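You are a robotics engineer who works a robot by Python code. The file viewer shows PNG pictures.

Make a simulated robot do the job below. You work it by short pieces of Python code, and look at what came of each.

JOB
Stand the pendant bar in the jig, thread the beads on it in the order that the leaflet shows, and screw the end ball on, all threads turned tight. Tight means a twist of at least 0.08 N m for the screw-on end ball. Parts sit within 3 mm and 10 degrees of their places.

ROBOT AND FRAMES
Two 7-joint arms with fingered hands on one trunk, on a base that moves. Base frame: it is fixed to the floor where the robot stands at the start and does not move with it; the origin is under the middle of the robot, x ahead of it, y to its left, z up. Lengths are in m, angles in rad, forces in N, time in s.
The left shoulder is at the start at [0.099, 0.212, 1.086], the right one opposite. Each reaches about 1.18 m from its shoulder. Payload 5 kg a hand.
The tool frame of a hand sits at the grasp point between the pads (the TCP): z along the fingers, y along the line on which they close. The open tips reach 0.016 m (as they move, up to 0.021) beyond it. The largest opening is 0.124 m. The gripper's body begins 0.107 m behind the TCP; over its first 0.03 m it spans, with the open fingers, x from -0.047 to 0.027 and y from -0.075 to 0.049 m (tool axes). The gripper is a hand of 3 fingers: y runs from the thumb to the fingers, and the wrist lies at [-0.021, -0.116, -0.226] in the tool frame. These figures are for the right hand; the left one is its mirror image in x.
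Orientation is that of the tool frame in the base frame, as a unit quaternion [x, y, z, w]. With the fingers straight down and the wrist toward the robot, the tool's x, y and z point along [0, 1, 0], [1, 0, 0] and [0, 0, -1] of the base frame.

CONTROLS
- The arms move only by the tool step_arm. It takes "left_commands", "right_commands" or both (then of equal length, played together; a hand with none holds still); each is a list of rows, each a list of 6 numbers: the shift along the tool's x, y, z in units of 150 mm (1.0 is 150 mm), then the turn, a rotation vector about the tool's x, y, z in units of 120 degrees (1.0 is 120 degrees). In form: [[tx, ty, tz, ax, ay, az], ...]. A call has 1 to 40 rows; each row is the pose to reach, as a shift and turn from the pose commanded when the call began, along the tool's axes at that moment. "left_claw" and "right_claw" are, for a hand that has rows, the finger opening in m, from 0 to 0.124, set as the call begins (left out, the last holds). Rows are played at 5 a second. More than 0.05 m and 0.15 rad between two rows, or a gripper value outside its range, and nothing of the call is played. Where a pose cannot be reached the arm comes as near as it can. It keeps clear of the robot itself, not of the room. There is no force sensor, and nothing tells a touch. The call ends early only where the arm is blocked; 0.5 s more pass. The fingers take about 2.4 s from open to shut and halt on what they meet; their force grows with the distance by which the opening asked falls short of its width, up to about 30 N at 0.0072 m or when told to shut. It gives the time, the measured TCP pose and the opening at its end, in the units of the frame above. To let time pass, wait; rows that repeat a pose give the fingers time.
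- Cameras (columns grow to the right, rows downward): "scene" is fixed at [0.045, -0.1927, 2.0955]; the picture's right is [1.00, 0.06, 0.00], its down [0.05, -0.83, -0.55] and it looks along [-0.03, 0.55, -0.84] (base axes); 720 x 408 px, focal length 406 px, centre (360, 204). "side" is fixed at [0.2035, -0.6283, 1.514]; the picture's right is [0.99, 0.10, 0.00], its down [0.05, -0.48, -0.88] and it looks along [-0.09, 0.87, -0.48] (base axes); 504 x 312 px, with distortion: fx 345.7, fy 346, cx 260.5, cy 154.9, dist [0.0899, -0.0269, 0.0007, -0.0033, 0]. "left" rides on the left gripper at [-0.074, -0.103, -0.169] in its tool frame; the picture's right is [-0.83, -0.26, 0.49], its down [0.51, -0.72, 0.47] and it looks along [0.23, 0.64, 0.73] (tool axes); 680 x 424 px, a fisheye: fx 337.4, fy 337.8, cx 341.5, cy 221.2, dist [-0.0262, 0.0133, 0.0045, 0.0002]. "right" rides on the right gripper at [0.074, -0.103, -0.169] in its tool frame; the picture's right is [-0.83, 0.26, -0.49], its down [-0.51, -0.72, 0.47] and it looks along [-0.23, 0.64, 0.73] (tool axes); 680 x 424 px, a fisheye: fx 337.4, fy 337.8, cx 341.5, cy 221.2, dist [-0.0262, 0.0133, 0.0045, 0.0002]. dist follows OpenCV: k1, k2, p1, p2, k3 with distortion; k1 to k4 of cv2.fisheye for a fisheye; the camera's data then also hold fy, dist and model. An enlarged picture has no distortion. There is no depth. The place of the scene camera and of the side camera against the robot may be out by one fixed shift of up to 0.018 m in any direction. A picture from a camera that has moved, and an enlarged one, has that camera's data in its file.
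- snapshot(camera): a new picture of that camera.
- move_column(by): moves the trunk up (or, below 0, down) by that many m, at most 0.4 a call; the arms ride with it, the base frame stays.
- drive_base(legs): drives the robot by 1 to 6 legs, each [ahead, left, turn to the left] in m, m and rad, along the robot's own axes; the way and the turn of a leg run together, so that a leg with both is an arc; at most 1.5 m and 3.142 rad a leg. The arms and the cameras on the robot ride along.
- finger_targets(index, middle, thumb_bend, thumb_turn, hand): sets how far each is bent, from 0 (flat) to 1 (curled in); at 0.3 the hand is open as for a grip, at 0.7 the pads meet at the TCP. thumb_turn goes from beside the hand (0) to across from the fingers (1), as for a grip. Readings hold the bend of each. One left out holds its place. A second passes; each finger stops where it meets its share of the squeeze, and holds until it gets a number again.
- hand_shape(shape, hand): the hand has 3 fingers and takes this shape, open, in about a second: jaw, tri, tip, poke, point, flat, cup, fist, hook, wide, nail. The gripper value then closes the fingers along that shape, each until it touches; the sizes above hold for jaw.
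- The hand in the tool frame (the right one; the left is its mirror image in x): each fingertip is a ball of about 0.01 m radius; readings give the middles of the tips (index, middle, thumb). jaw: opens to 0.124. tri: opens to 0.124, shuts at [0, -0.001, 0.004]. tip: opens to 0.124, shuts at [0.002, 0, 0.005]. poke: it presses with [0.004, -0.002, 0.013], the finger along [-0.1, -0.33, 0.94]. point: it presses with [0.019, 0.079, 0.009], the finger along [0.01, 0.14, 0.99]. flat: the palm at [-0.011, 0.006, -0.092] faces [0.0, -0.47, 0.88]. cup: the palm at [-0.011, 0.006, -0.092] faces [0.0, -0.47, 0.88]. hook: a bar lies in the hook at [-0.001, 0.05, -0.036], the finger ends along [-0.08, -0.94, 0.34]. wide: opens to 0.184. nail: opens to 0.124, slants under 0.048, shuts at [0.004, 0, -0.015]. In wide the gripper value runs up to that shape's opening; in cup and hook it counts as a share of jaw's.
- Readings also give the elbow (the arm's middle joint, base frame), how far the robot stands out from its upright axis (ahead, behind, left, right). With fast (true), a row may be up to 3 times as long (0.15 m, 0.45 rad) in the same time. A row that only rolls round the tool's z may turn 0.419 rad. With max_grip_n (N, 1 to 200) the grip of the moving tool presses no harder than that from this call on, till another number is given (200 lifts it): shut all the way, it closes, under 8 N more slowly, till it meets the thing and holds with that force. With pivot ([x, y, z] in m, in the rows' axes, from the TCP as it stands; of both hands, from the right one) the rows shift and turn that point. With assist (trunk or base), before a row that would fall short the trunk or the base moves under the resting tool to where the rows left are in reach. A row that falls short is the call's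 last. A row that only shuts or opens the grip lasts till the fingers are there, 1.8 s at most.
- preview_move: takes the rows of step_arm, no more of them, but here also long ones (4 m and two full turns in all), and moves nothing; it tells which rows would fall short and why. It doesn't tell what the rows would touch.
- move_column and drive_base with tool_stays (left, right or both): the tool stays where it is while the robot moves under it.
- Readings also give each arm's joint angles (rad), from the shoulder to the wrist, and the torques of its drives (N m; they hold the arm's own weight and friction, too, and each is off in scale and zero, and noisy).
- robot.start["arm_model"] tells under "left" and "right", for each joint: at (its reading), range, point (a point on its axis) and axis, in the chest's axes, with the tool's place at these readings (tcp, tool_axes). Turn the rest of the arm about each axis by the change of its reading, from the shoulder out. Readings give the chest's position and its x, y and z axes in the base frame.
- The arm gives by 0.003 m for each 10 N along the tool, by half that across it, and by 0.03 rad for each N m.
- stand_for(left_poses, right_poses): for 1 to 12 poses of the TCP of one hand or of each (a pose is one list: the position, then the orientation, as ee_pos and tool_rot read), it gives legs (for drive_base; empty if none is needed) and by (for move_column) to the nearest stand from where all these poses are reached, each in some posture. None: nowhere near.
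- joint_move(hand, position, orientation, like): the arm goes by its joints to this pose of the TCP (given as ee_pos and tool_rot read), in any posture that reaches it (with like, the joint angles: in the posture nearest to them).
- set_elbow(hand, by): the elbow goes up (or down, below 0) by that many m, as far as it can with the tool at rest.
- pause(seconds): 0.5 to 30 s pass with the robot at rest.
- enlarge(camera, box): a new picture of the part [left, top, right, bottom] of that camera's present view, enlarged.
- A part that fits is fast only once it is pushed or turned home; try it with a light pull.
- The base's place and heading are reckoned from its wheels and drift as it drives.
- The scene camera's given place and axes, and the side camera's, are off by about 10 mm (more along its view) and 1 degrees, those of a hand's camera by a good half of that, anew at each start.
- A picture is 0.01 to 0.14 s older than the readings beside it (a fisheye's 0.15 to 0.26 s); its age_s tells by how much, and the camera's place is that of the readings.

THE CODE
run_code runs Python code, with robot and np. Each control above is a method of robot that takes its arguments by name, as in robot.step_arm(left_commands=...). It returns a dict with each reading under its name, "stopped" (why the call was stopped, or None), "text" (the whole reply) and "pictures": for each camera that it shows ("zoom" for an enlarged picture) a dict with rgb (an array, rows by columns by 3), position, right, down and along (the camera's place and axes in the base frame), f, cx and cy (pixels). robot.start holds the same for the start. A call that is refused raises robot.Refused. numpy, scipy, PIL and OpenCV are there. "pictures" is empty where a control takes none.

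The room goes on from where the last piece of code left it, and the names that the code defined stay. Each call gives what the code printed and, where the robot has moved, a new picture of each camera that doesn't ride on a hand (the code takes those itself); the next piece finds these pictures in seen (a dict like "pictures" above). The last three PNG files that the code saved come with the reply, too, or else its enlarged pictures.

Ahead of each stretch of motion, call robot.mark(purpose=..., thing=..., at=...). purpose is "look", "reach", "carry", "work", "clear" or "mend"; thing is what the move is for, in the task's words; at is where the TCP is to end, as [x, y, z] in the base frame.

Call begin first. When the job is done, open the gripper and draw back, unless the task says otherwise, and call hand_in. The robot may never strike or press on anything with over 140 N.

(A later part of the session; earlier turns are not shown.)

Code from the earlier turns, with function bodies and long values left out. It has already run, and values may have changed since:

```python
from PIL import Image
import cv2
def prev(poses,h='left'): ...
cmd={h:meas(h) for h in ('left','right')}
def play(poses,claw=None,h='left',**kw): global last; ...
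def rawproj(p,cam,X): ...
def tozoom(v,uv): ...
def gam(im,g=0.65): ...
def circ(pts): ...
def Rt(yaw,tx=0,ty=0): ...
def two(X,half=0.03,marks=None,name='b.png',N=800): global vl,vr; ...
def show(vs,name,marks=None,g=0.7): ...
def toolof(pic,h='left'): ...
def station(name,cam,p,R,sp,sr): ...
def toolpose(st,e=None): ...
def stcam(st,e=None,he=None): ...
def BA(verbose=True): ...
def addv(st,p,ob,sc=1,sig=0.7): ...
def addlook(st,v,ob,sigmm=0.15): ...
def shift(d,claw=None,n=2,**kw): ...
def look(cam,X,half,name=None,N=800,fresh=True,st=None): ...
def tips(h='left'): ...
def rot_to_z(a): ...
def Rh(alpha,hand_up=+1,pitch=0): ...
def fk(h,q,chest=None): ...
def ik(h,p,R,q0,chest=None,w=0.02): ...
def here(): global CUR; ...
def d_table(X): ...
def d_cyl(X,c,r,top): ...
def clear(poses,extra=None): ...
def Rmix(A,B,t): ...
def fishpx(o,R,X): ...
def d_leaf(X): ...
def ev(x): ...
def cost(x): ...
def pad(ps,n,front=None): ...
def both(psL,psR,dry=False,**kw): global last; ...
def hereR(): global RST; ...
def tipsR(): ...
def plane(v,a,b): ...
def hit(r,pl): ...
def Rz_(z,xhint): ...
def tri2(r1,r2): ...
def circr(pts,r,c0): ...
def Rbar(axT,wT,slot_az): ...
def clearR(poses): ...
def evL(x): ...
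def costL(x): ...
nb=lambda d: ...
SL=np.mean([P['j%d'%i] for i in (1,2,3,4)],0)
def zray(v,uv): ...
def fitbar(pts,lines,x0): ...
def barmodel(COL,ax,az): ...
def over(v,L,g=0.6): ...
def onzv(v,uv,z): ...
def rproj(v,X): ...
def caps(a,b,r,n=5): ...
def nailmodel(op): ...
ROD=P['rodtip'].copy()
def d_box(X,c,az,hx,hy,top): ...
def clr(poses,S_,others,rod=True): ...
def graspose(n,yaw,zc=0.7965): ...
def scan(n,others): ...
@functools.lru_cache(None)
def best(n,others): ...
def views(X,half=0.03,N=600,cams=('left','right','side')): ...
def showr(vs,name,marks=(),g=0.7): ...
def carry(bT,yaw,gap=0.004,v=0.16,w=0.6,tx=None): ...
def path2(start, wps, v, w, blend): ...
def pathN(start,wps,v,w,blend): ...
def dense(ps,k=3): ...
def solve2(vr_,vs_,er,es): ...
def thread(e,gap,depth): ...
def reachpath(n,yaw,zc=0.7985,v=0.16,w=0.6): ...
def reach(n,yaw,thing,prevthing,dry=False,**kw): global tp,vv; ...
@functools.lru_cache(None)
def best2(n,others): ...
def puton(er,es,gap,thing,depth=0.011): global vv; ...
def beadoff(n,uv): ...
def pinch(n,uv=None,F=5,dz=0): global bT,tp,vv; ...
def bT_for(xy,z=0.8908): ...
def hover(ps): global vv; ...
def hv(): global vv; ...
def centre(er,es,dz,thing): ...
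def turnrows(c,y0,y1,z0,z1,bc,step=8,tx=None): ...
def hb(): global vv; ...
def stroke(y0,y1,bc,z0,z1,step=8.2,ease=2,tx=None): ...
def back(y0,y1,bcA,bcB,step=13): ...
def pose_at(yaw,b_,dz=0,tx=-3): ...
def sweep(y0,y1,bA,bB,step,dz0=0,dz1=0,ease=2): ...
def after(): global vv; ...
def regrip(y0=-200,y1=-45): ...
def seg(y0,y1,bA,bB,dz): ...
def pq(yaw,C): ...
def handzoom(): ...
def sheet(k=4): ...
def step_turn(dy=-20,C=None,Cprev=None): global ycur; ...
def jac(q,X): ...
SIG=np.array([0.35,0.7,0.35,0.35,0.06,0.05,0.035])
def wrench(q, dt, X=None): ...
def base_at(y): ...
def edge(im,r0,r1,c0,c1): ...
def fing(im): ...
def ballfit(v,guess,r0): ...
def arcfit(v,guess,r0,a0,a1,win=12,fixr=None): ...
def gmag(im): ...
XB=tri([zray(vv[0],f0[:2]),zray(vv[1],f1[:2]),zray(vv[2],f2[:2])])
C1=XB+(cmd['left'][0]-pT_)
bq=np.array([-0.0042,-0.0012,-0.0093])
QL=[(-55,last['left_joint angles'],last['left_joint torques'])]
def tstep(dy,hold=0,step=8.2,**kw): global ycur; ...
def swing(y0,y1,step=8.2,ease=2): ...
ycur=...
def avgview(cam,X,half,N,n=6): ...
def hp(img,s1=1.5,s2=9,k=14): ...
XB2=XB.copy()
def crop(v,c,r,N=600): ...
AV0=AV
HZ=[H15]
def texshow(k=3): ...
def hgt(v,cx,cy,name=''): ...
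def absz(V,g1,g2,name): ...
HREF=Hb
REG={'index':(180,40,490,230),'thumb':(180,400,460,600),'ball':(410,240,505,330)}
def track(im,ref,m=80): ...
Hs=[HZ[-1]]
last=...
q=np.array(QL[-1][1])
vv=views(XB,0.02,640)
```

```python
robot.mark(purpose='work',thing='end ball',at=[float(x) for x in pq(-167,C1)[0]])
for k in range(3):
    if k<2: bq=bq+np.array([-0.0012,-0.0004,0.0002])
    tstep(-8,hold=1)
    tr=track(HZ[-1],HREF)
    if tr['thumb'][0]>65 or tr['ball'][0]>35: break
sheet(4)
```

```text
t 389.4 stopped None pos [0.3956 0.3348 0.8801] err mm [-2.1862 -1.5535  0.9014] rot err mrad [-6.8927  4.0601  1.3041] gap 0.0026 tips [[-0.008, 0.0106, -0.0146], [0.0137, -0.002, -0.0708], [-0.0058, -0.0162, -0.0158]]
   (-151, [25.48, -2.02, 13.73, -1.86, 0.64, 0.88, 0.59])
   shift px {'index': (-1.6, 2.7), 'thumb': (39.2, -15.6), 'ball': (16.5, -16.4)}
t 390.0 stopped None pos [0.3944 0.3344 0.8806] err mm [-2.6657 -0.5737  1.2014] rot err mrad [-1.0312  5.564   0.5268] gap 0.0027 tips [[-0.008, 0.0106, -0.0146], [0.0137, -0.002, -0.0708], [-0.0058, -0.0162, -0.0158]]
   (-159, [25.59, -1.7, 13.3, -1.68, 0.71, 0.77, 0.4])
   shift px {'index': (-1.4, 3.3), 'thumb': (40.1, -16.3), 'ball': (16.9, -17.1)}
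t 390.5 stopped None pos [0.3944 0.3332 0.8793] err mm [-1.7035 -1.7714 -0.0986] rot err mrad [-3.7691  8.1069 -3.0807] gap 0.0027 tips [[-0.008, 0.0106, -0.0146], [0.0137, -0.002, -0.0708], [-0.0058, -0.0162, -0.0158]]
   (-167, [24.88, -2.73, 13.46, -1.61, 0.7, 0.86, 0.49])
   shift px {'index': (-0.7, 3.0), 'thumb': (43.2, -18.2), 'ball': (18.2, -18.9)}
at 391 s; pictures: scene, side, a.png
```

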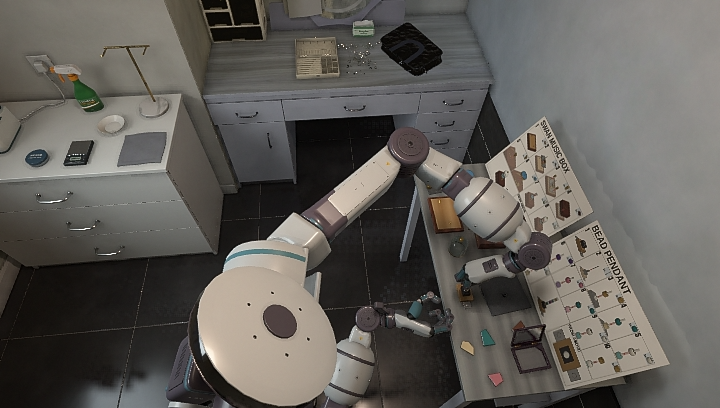

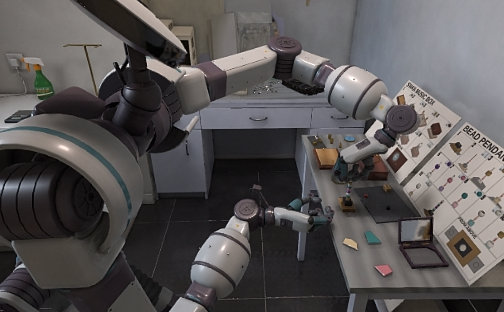

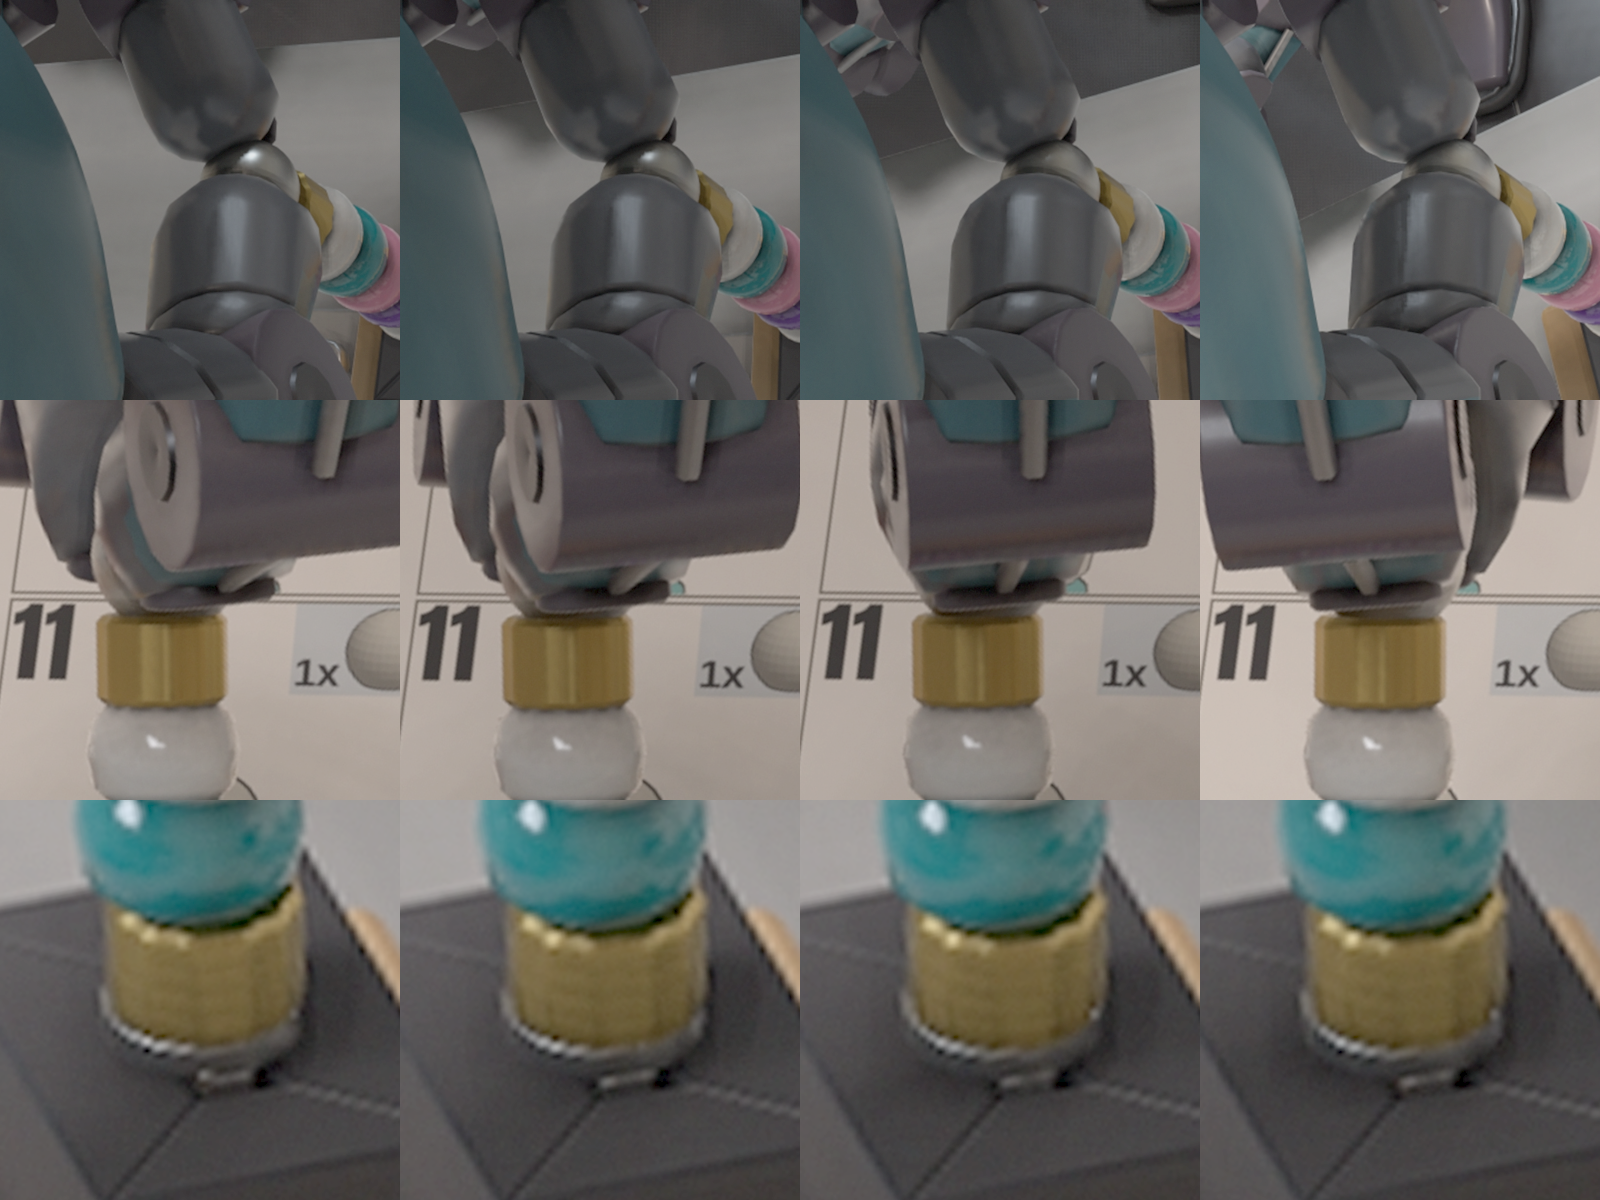

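```python
robot.mark(purpose='work',thing='end ball',at=[float(x) for x in pq(-199,C1)[0]])
print(prev([pq(y,C1) for y in (-180,-190,-199)])['text'].split('\n')[0])
for k in range(4):
    tstep(-8,hold=1)
    tr=track(HZ[-1],HREF)
    if tr['thumb'][0]>68 or tr['ball'][0]>36: break
sheet(4)
```

```text
every row is in reach
t 391.6 stopped None pos [0.3927 0.3346 0.8805] err mm [-2.4504 -0.5029  1.1014] rot err mrad [-4.3026  1.2285  3.3231] gap 0.0027 tips [[-0.008, 0.0106, -0.0146], [0.0137, -0.002, -0.0708], [-0.0058, -0.0162, -0.0158]]
   (-175, [25.95, -2.61, 13.53, -1.3, 0.43, 0.89, 0.46])
   shift px {'index': (-0.7, 1.9), 'thumb': (45.4, -19.6), 'ball': (63.4, -18.0)}
at 392 s; pictures: scene, side, a.png
```

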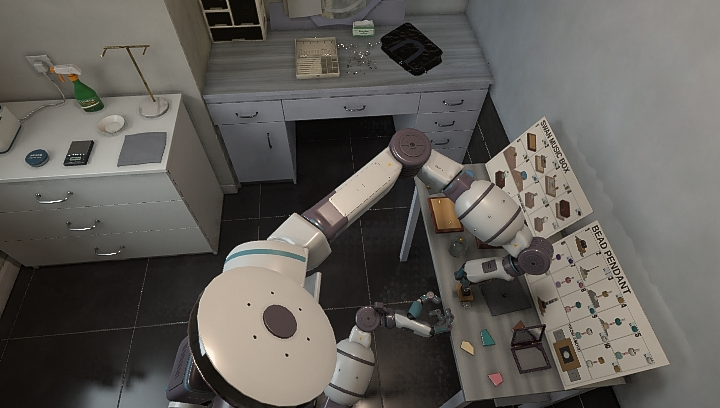

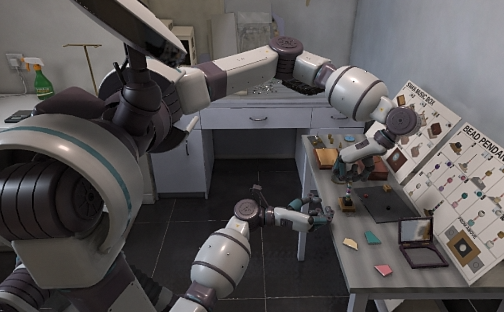

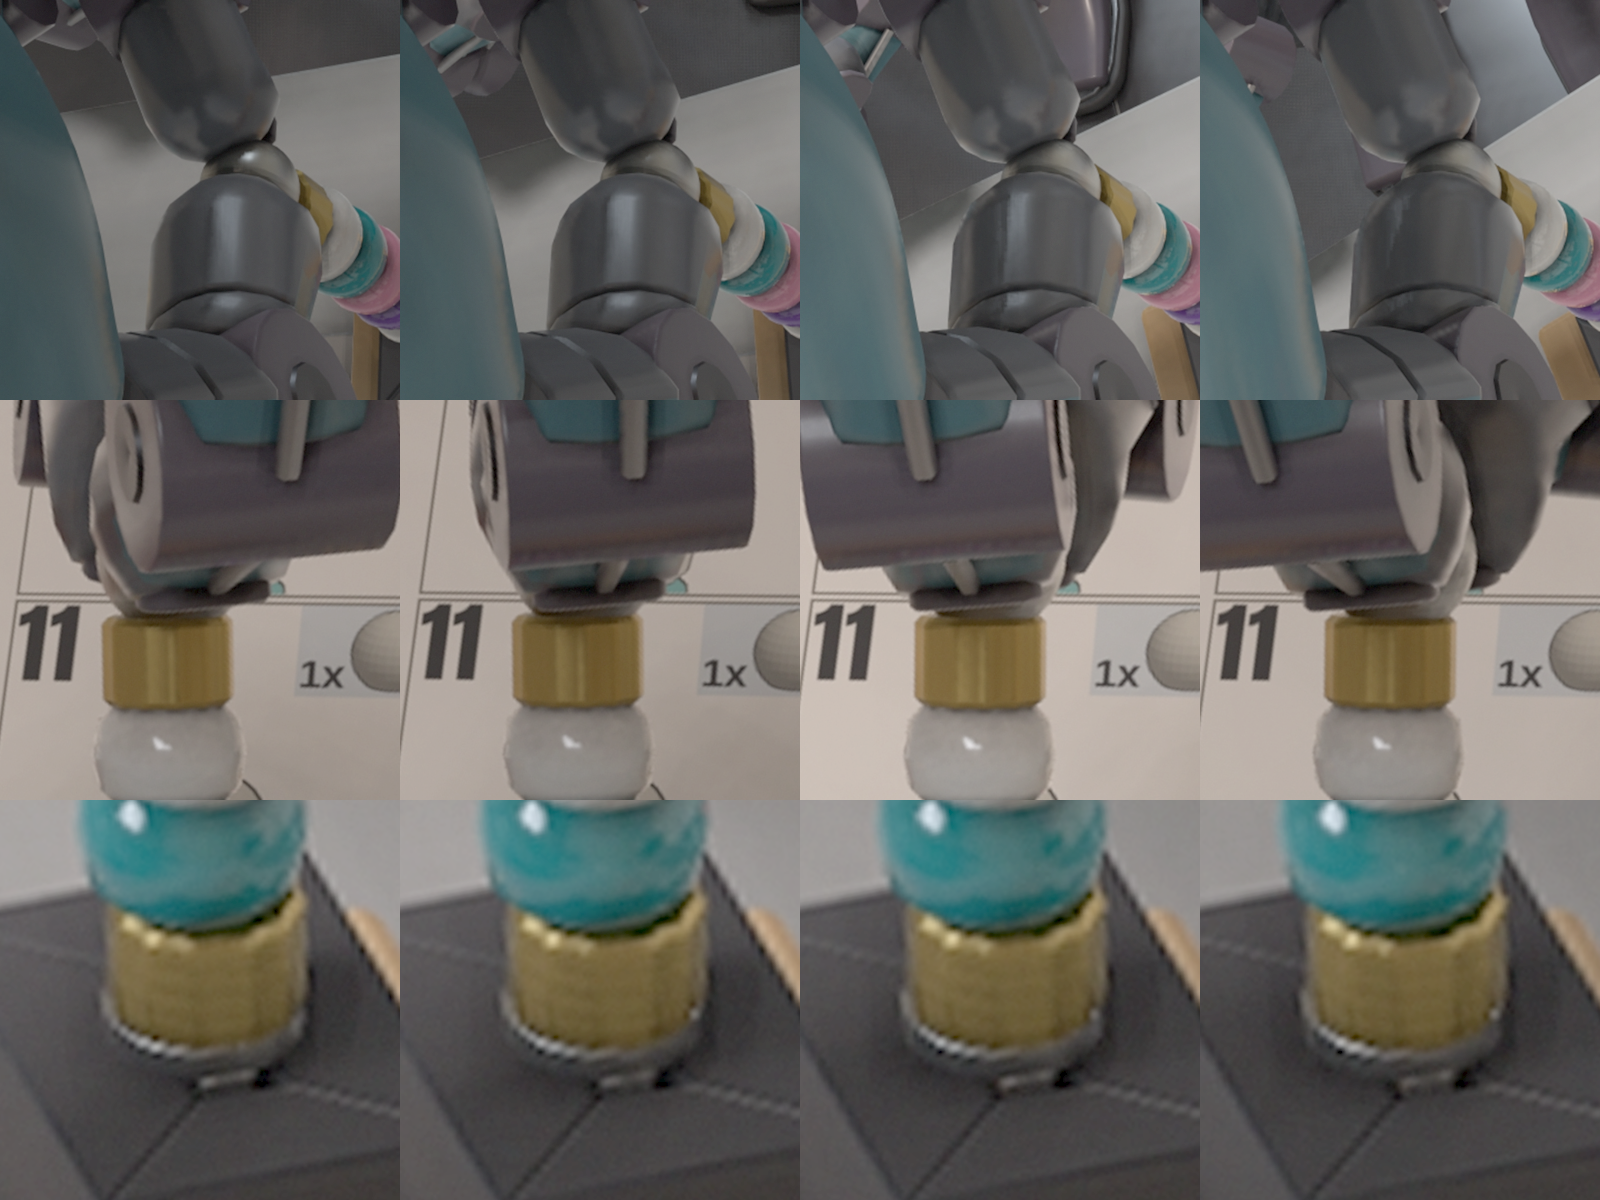

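```python
for k in range(3):
    tstep(-8,hold=1)
    tr=track(HZ[-1],HREF)
    if tr['thumb'][0]>68 or last['left_finger_gap']<0.001: break
sheet(4)
```

```text
t 392.4 stopped None pos [0.3927 0.3347 0.8806] err mm [-1.5249 -0.6658  1.2014] rot err mrad [-3.9841 10.0122  0.001 ] gap 0.0025 tips [[-0.008, 0.0106, -0.0146], [0.0137, -0.002, -0.0708], [-0.0058, -0.0162, -0.0158]]
   (-183, [27.14, -2.89, 14.93, -2.18, 0.5, 1.07, 0.59])
   shift px {'index': (-0.0, 3.8), 'thumb': (46.7, -20.4), 'ball': (69.0, -1.7)}
t 393.3 stopped None pos [0.3914 0.3338 0.8812] err mm [-1.945  -1.955   1.8014] rot err mrad [-4.086   1.8137 -3.4124] gap 0.0019 tips [[-0.0081, 0.0108, -0.013], [0.0137, -0.002, -0.0708], [-0.005, -0.0155, -0.0163]]
   (-191, [27.29, -2.4, 13.91, -1.72, 0.35, 0.92, 0.6])
   shift px {'index': (-0.1, 3.4), 'thumb': (31.3, -21.0), 'ball': (67.1, -2.8)}
t 393.8 stopped None pos [0.3903 0.3343 0.8812] err mm [-2.2278 -1.9628  1.8014] rot err mrad [-3.9498  2.0944 -2.1711] gap 0.0019 tips [[-0.0081, 0.0108, -0.013], [0.0137, -0.002, -0.0708], [-0.005, -0.0155, -0.0163]]
   (-199, [26.84, -2.83, 13.65, -1.97, 0.36, 1.04, 0.48])
   shift px {'index': (-0.1, 2.8), 'thumb': (37.3, -20.3), 'ball': (22.6, -80.0)}
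at 394 s; pictures: scene, side, a.png
```

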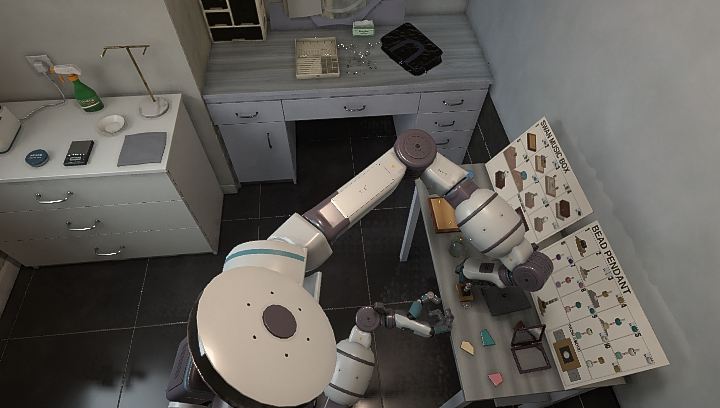

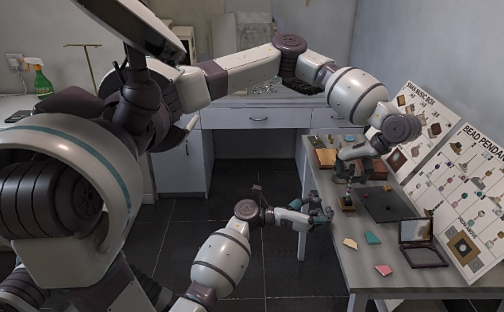

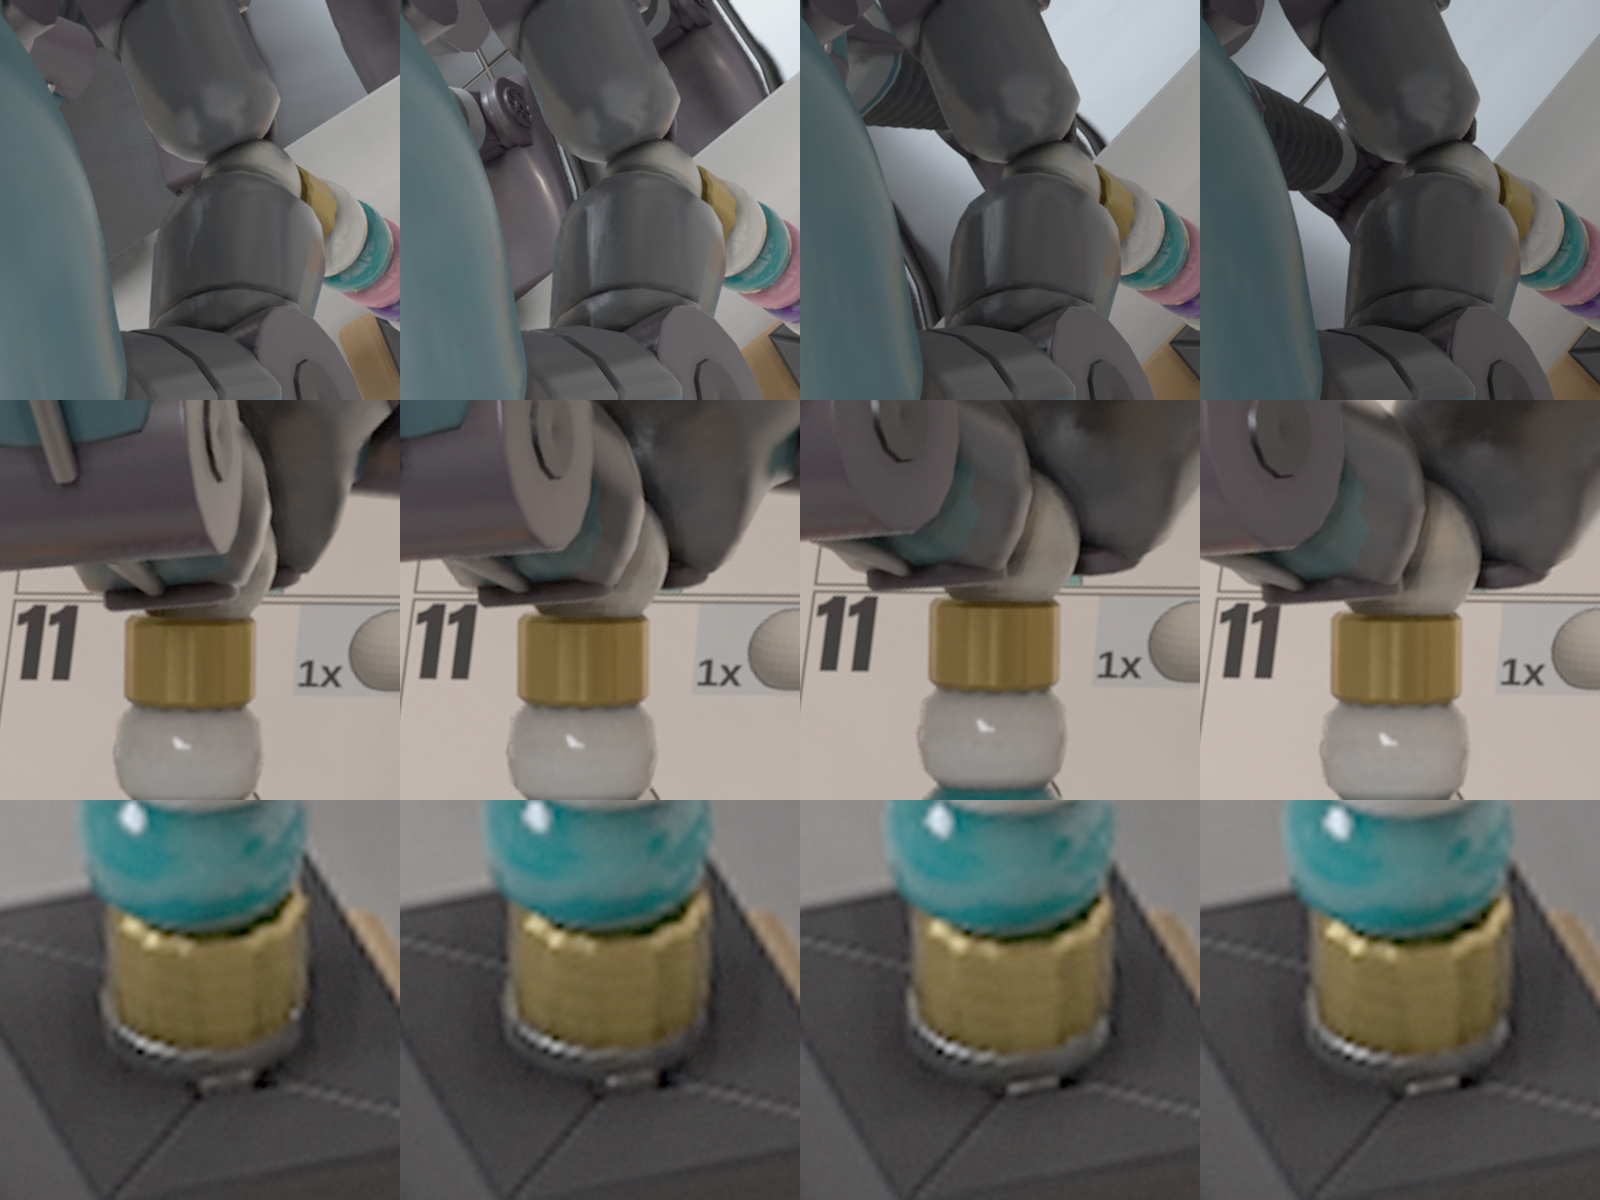

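```python
def wr(q,dt,X,cols=(0,1,2,5),n=(1,1),sig=None):
    sig=(SIG if sig is None else sig)*np.sqrt(1/n[0]+1/n[1])
    J=jac(np.array(q),X)[:,list(cols)]; A=J/sig[:,None]; w,*_=np.linalg.lstsq(A,np.array(dt)/sig,rcond=None)
    return w.round(3),np.sqrt(np.diag(np.linalg.inv(A.T@A))).round(3),((J@w-dt)/sig).round(1)
q199=np.array(last['left_joint angles']); LD=[last['left_joint torques']]; Hs=[HZ[-1]]
print([k for k in robot.snapshot(camera='left') if 'torq' in k])
for k in range(9):
    last=robot.pause(seconds=0.5); LD.append(last['left_joint torques'])
Hs.append(handzoom()); print(last['clock'],track(Hs[-1],HREF))
LD=np.array(LD); print(LD); print(LD.mean(0),LD.std(0,ddof=1))
for X in (SL,XB): print(wr(q199,LD.mean(0)-np.array([27.65,-1.89,14.75,-1.5,0.64,1.41,0.58]),X,n=(10,1)))
print(wr(q199,LD.mean(0)*0,SL,cols=range(6),n=(10,10))[1])
Image.fromarray(np.hstack([cv2.resize(gam(h,0.5),(640,640)) for h in (HZ[-3],Hs[0],Hs[-1])])).save('a.png')
```

```text
[]
398.4 {'index': (-0.0, 3.1), 'thumb': (36.4, -20.4), 'ball': (22.4, -80.0)}
[[26.84 -2.83 13.65 -1.97  0.36  1.04  0.48]
 [26.31 -2.51 13.87 -1.33  0.3   1.02  0.49]
 [26.31 -3.2  13.94 -1.52  0.35  0.95  0.51]
 [26.3  -2.8  13.47 -1.79  0.38  1.03  0.48]
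 [25.84 -2.88 13.23 -1.59  0.35  0.99  0.57]
 [25.95 -2.53 13.49 -1.7   0.36  0.96  0.47]
 [26.44 -2.14 13.83 -1.82  0.43  0.94  0.53]
 [26.5  -2.62 13.62 -1.64  0.39  0.98  0.52]
 [26.31 -2.32 13.74 -1.75  0.4   0.99  0.46]
 [26.38 -2.8  13.6  -1.68  0.33  0.96  0.49]]
[26.318 -2.663 13.644 -1.679  0.365  0.986  0.5  ] [0.2766 0.3046 0.2136 0.176  0.0369 0.0347 0.033 ]
(array([ 0.683,  0.159, -3.035, -0.06 ]), array([0.212, 0.187, 0.445, 0.044]), array([-0.3,  1.1,  0.6,  0.2, -0. , -0. , -0. ]))
(array([ 0.91 ,  0.202, -3.052, -0.04 ]), array([0.281, 0.248, 0.437, 0.044]), array([-0.3,  1.1,  0.6, -0. ,  0. , -0. , -0.1]))
[0.684 0.428 0.23  0.134 0.215 0.041]
at 398 s; pictures: scene, side, a.png
```

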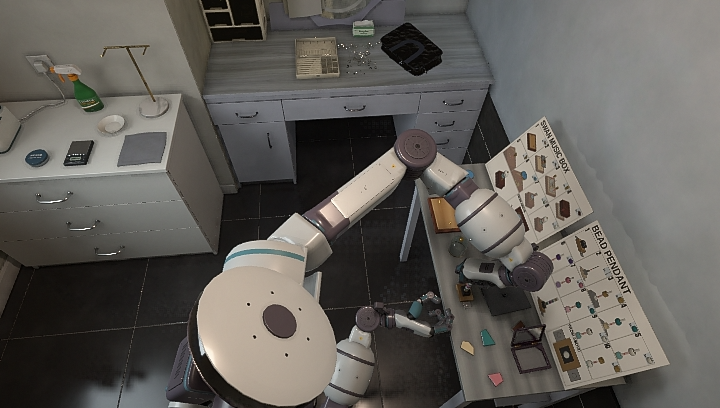

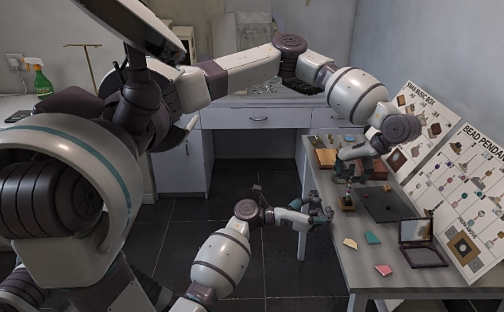

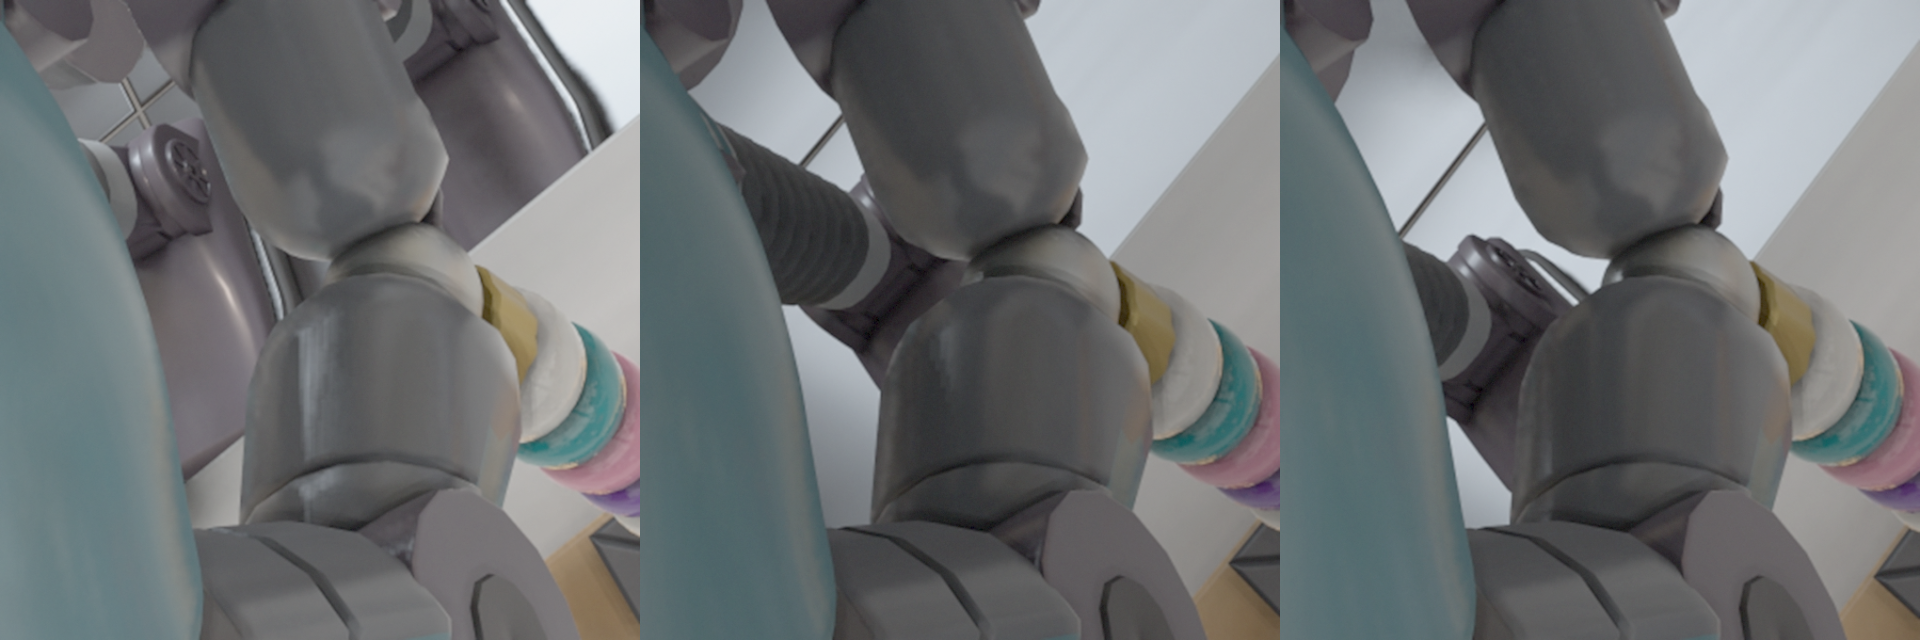

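```python
robot.mark(purpose='clear',thing='end ball',at=[float(x) for x in cmd['left'][0]])
play([cmd['left']]*2,claw=0.022)
UL=[]
for k in range(9):
    last=robot.pause(seconds=0.5); UL.append(last['left_joint torques'])
UL=np.array(UL); print(UL); print(UL.mean(0),UL.std(0,ddof=1))
S2=np.array([0.3,0.35,0.25,0.2,0.04,0.04,0.033])
dt=LD.mean(0)-UL.mean(0); print(dt.round(3))
for X in (SL,XB): print(wr(q199,dt,X,n=(10,9),sig=S2))
print(wr(q199,dt,SL,cols=range(6),n=(10,9),sig=S2))
print(jac(q199,SL).round(3))
pT_,RT_=here()
vv=views(XB,0.024,640); tp=tips(); showr(vv,'a.png',[tp[0],tp[2]])
showr(views(ROD+[0,0,-0.035],0.055,800,('right','side')),'b.png',[XB])
```

```text
t 400.1 stopped None pos [0.39   0.3346 0.8792] err mm [-2.5278 -1.6628 -0.1986] rot err mrad [-3.9498  2.0944 -2.1711] gap 0.0233 tips [[-0.0047, 0.0208, -0.0135], [0.0136, -0.0037, -0.057], [-0.0032, -0.0214, -0.017]]
[[27.54 -2.56 14.58 -1.43  0.46  1.4   0.51]
 [27.24 -2.63 14.67 -1.72  0.53  1.33  0.52]
 [27.34 -2.58 14.68 -2.05  0.54  1.33  0.5 ]
 [26.96 -2.3  14.56 -1.38  0.43  1.35  0.62]
 [27.09 -2.35 14.74 -1.64  0.54  1.36  0.57]
 [27.17 -2.78 14.55 -1.69  0.49  1.48  0.55]
 [27.21 -2.18 14.85 -2.26  0.56  1.4   0.58]
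 [27.39 -2.31 14.73 -1.87  0.52  1.39  0.59]
 [27.77 -2.34 14.58 -1.79  0.55  1.35  0.58]]
[27.3011 -2.4478 14.66   -1.7589  0.5133  1.3767  0.5578] [0.2441 0.196  0.1017 0.2787 0.0442 0.0474 0.0406]
[-0.983 -0.215 -1.016  0.08  -0.148 -0.391 -0.058]
(array([ 0.435, -0.075, -2.584, -0.017]), array([0.069, 0.06 , 0.154, 0.017]), array([-2.2,  1.1,  2.5, -1.1,  0.1,  0.2, -0.2]))
(array([ 0.566, -0.104, -2.613, -0.011]), array([0.091, 0.079, 0.151, 0.017]), array([-2.3,  0.9,  2.5, -1.4,  0.3,  0.2, -0.3]))
(array([ 0.215, -0.189, -2.56 ,  0.036, -0.07 , -0.04 ]), array([0.384, 0.228, 0.179, 0.073, 0.123, 0.026]), array([-2.1,  0.7,  2.6,  0. , -0.2,  0.2,  0.1]))
[[ 0.366 -0.002  0.558 -0.004 -1.     0.   ]
 [-0.126  0.478 -0.025 -0.192  0.001  0.982]
 [ 0.294 -0.303  0.342 -0.639 -0.759 -0.124]
 [-0.314 -0.269 -0.032 -0.129  0.265 -0.956]
 [-0.219 -0.227  0.025 -0.675  0.683  0.28 ]
 [-0.198  0.212  0.112  0.626  0.731 -0.271]
 [ 0.006  0.089  0.017  0.57  -0.193  0.798]]
L113 tool at [0.3897 0.335  0.8795] read-cmd [-3.6316 -2.0954 -0.1011]
at 405 s; pictures: scene, side, a.png, b.png
```

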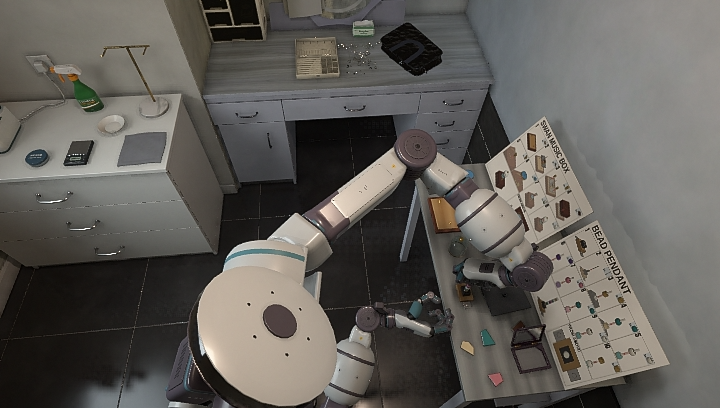

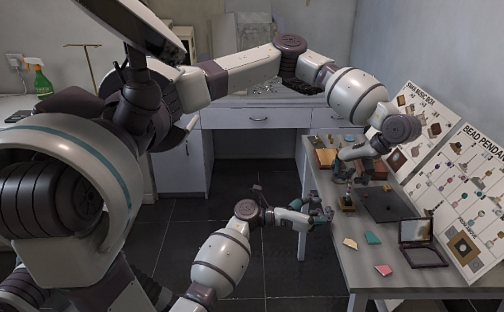

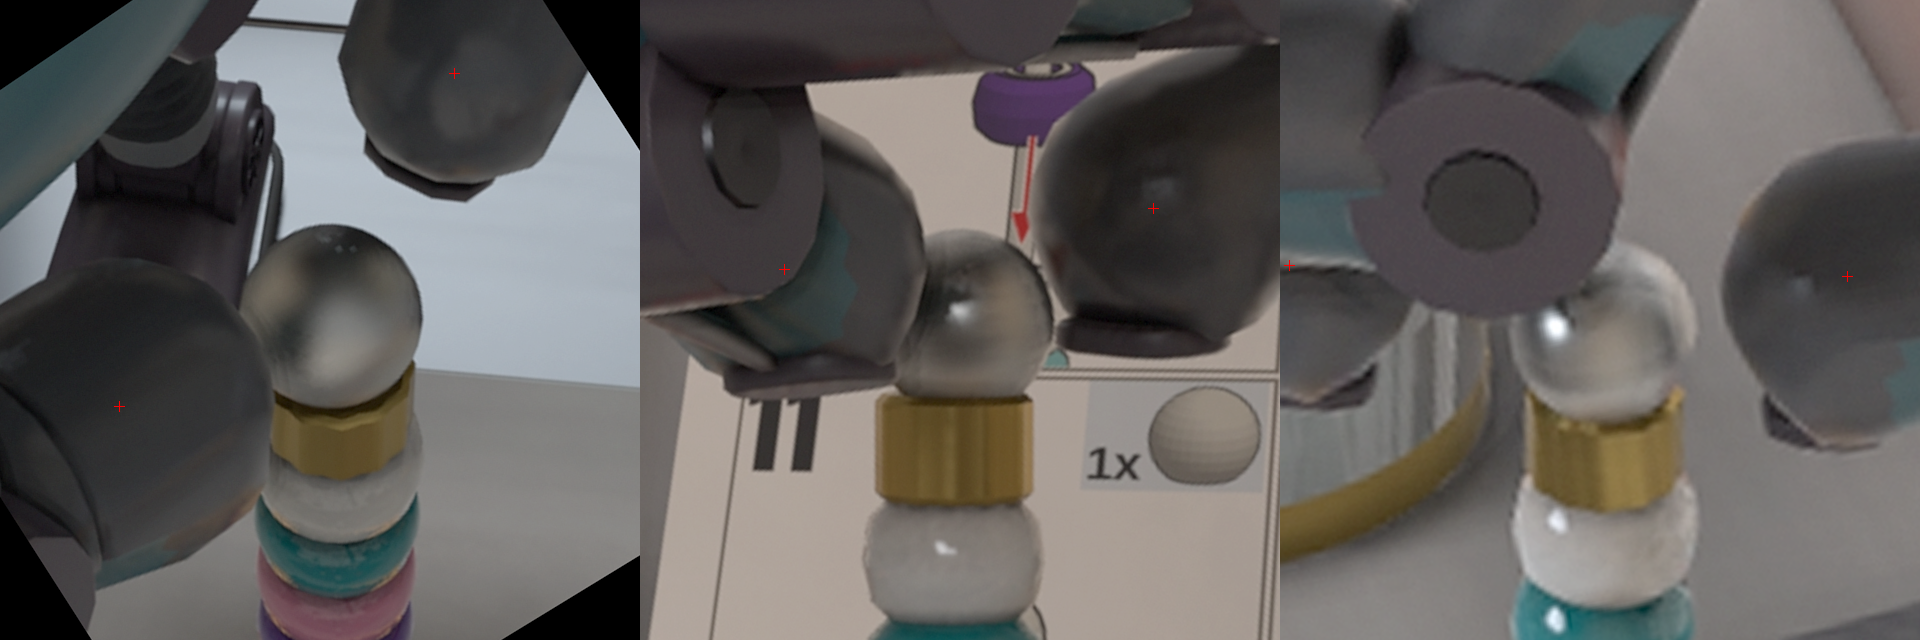

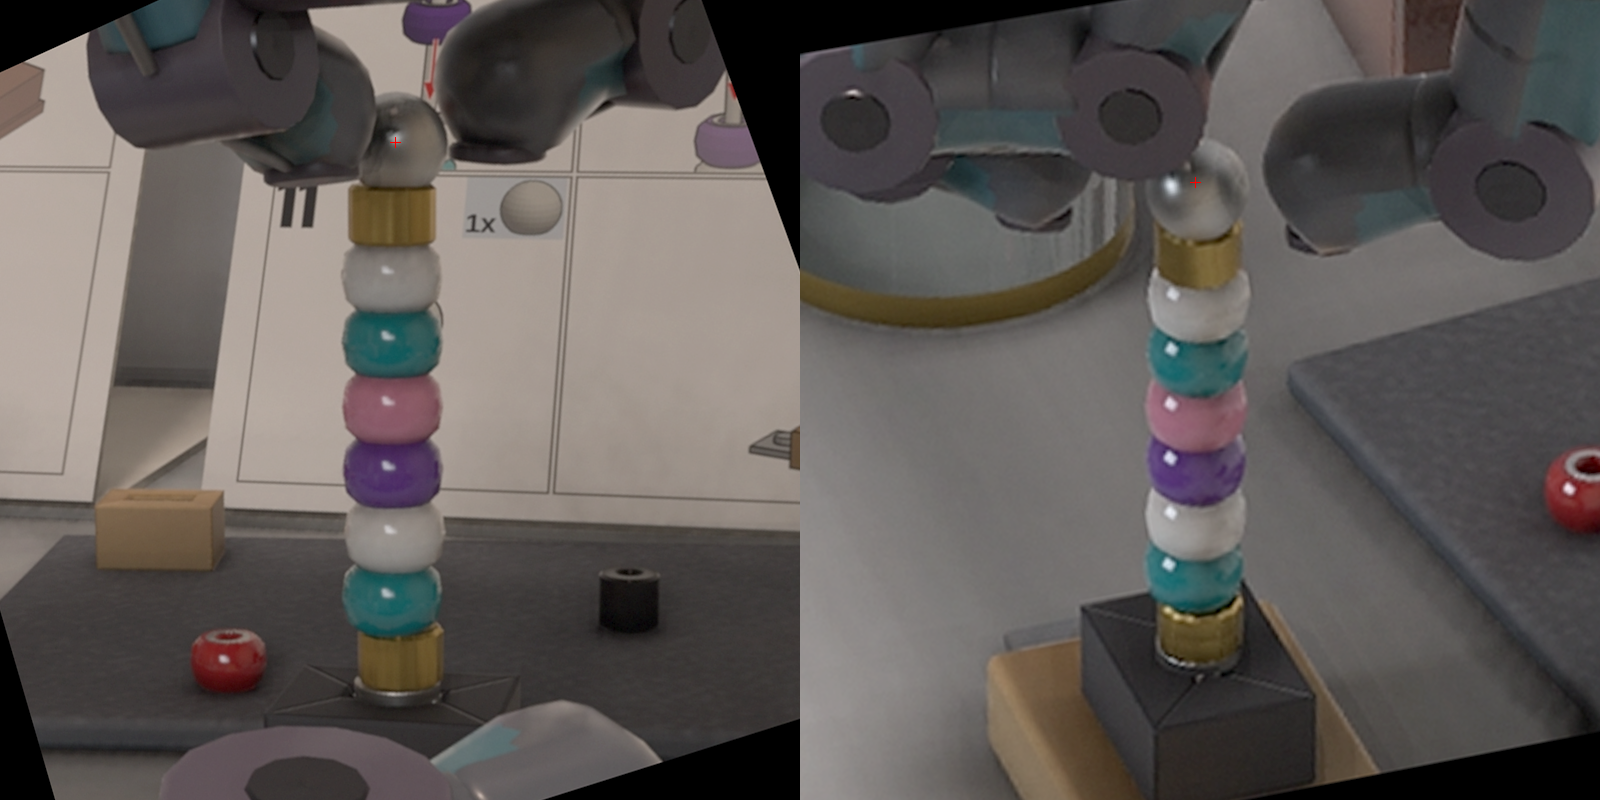

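```python
bq_old=bq.copy(); bq_new=np.array([-0.0042,-0.0012,-0.0088])
n=21; w_=np.ones(n); w_[0]=w_[-1]=1/3; w_[1]=w_[-2]=2/3; u_=np.cumsum(w_)/w_.sum(); ps=[]
for t in u_:
    bq=bq_old+(bq_new-bq_old)*min(1,3*t); ps.append(pq(-199+152*t,C1))
t=prev(ps)['text']; print(len(ps),t.split('\n')[0])
if 'every row' in t:
    robot.mark(purpose='reach',thing='end ball',at=[float(x) for x in ps[-1][0]])
    play(ps+[ps[-1]]*3); ycur=-47; print(last['left_joint torques'])
    pT_,RT_=here()
    vv=views(XB,0.024,640); tp=tips(); showr(vv,'a.png',[tp[0],tp[2]])
    hgt(vv[1],316,320,'now'); absz(vv,(316,320),(322,328),'now')
    AV1={c:avgview(c,XB2,0.009,600) for c in ('left','right','side')}
    Image.fromarray(np.vstack([np.hstack([gam(A[c]['f32'].astype(np.uint8),0.7) for c in A]) for A in (AV0,AV1)])).save('b.png')
    SC1=avgview('scene',XB2,0.012,600)
```

```text
21 every row is in reach
t 409.9 stopped None pos [0.3991 0.3427 0.8798] err mm [-1.3577 -1.1389  0.3014] rot err mrad [-1.4652  3.7196 -5.811 ] gap 0.0234 tips [[-0.0047, 0.0208, -0.0135], [0.0136, -0.0037, -0.057], [-0.0032, -0.0214, -0.017]]
[17.78, -6.4, 16.82, 0.85, 0.47, -0.68, 0.65]
L114 tool at [0.3986 0.3426 0.8797] read-cmd [-1.7651 -2.0459  0.1504]
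now r 6.91  top 5.58  bottom 13.68  mid 9.63
now [318.7 312.1  92.2] [322.  331.4  92.3] [394.49 341.39 887.28] z by right 889.01
left grain diff 1.9772935185185185
right grain diff 6.848632407407408
side grain diff 0.8139537037037037
scene grain diff 0.7676490740740741
at 410 s; pictures: scene, side, a.png, b.png
```

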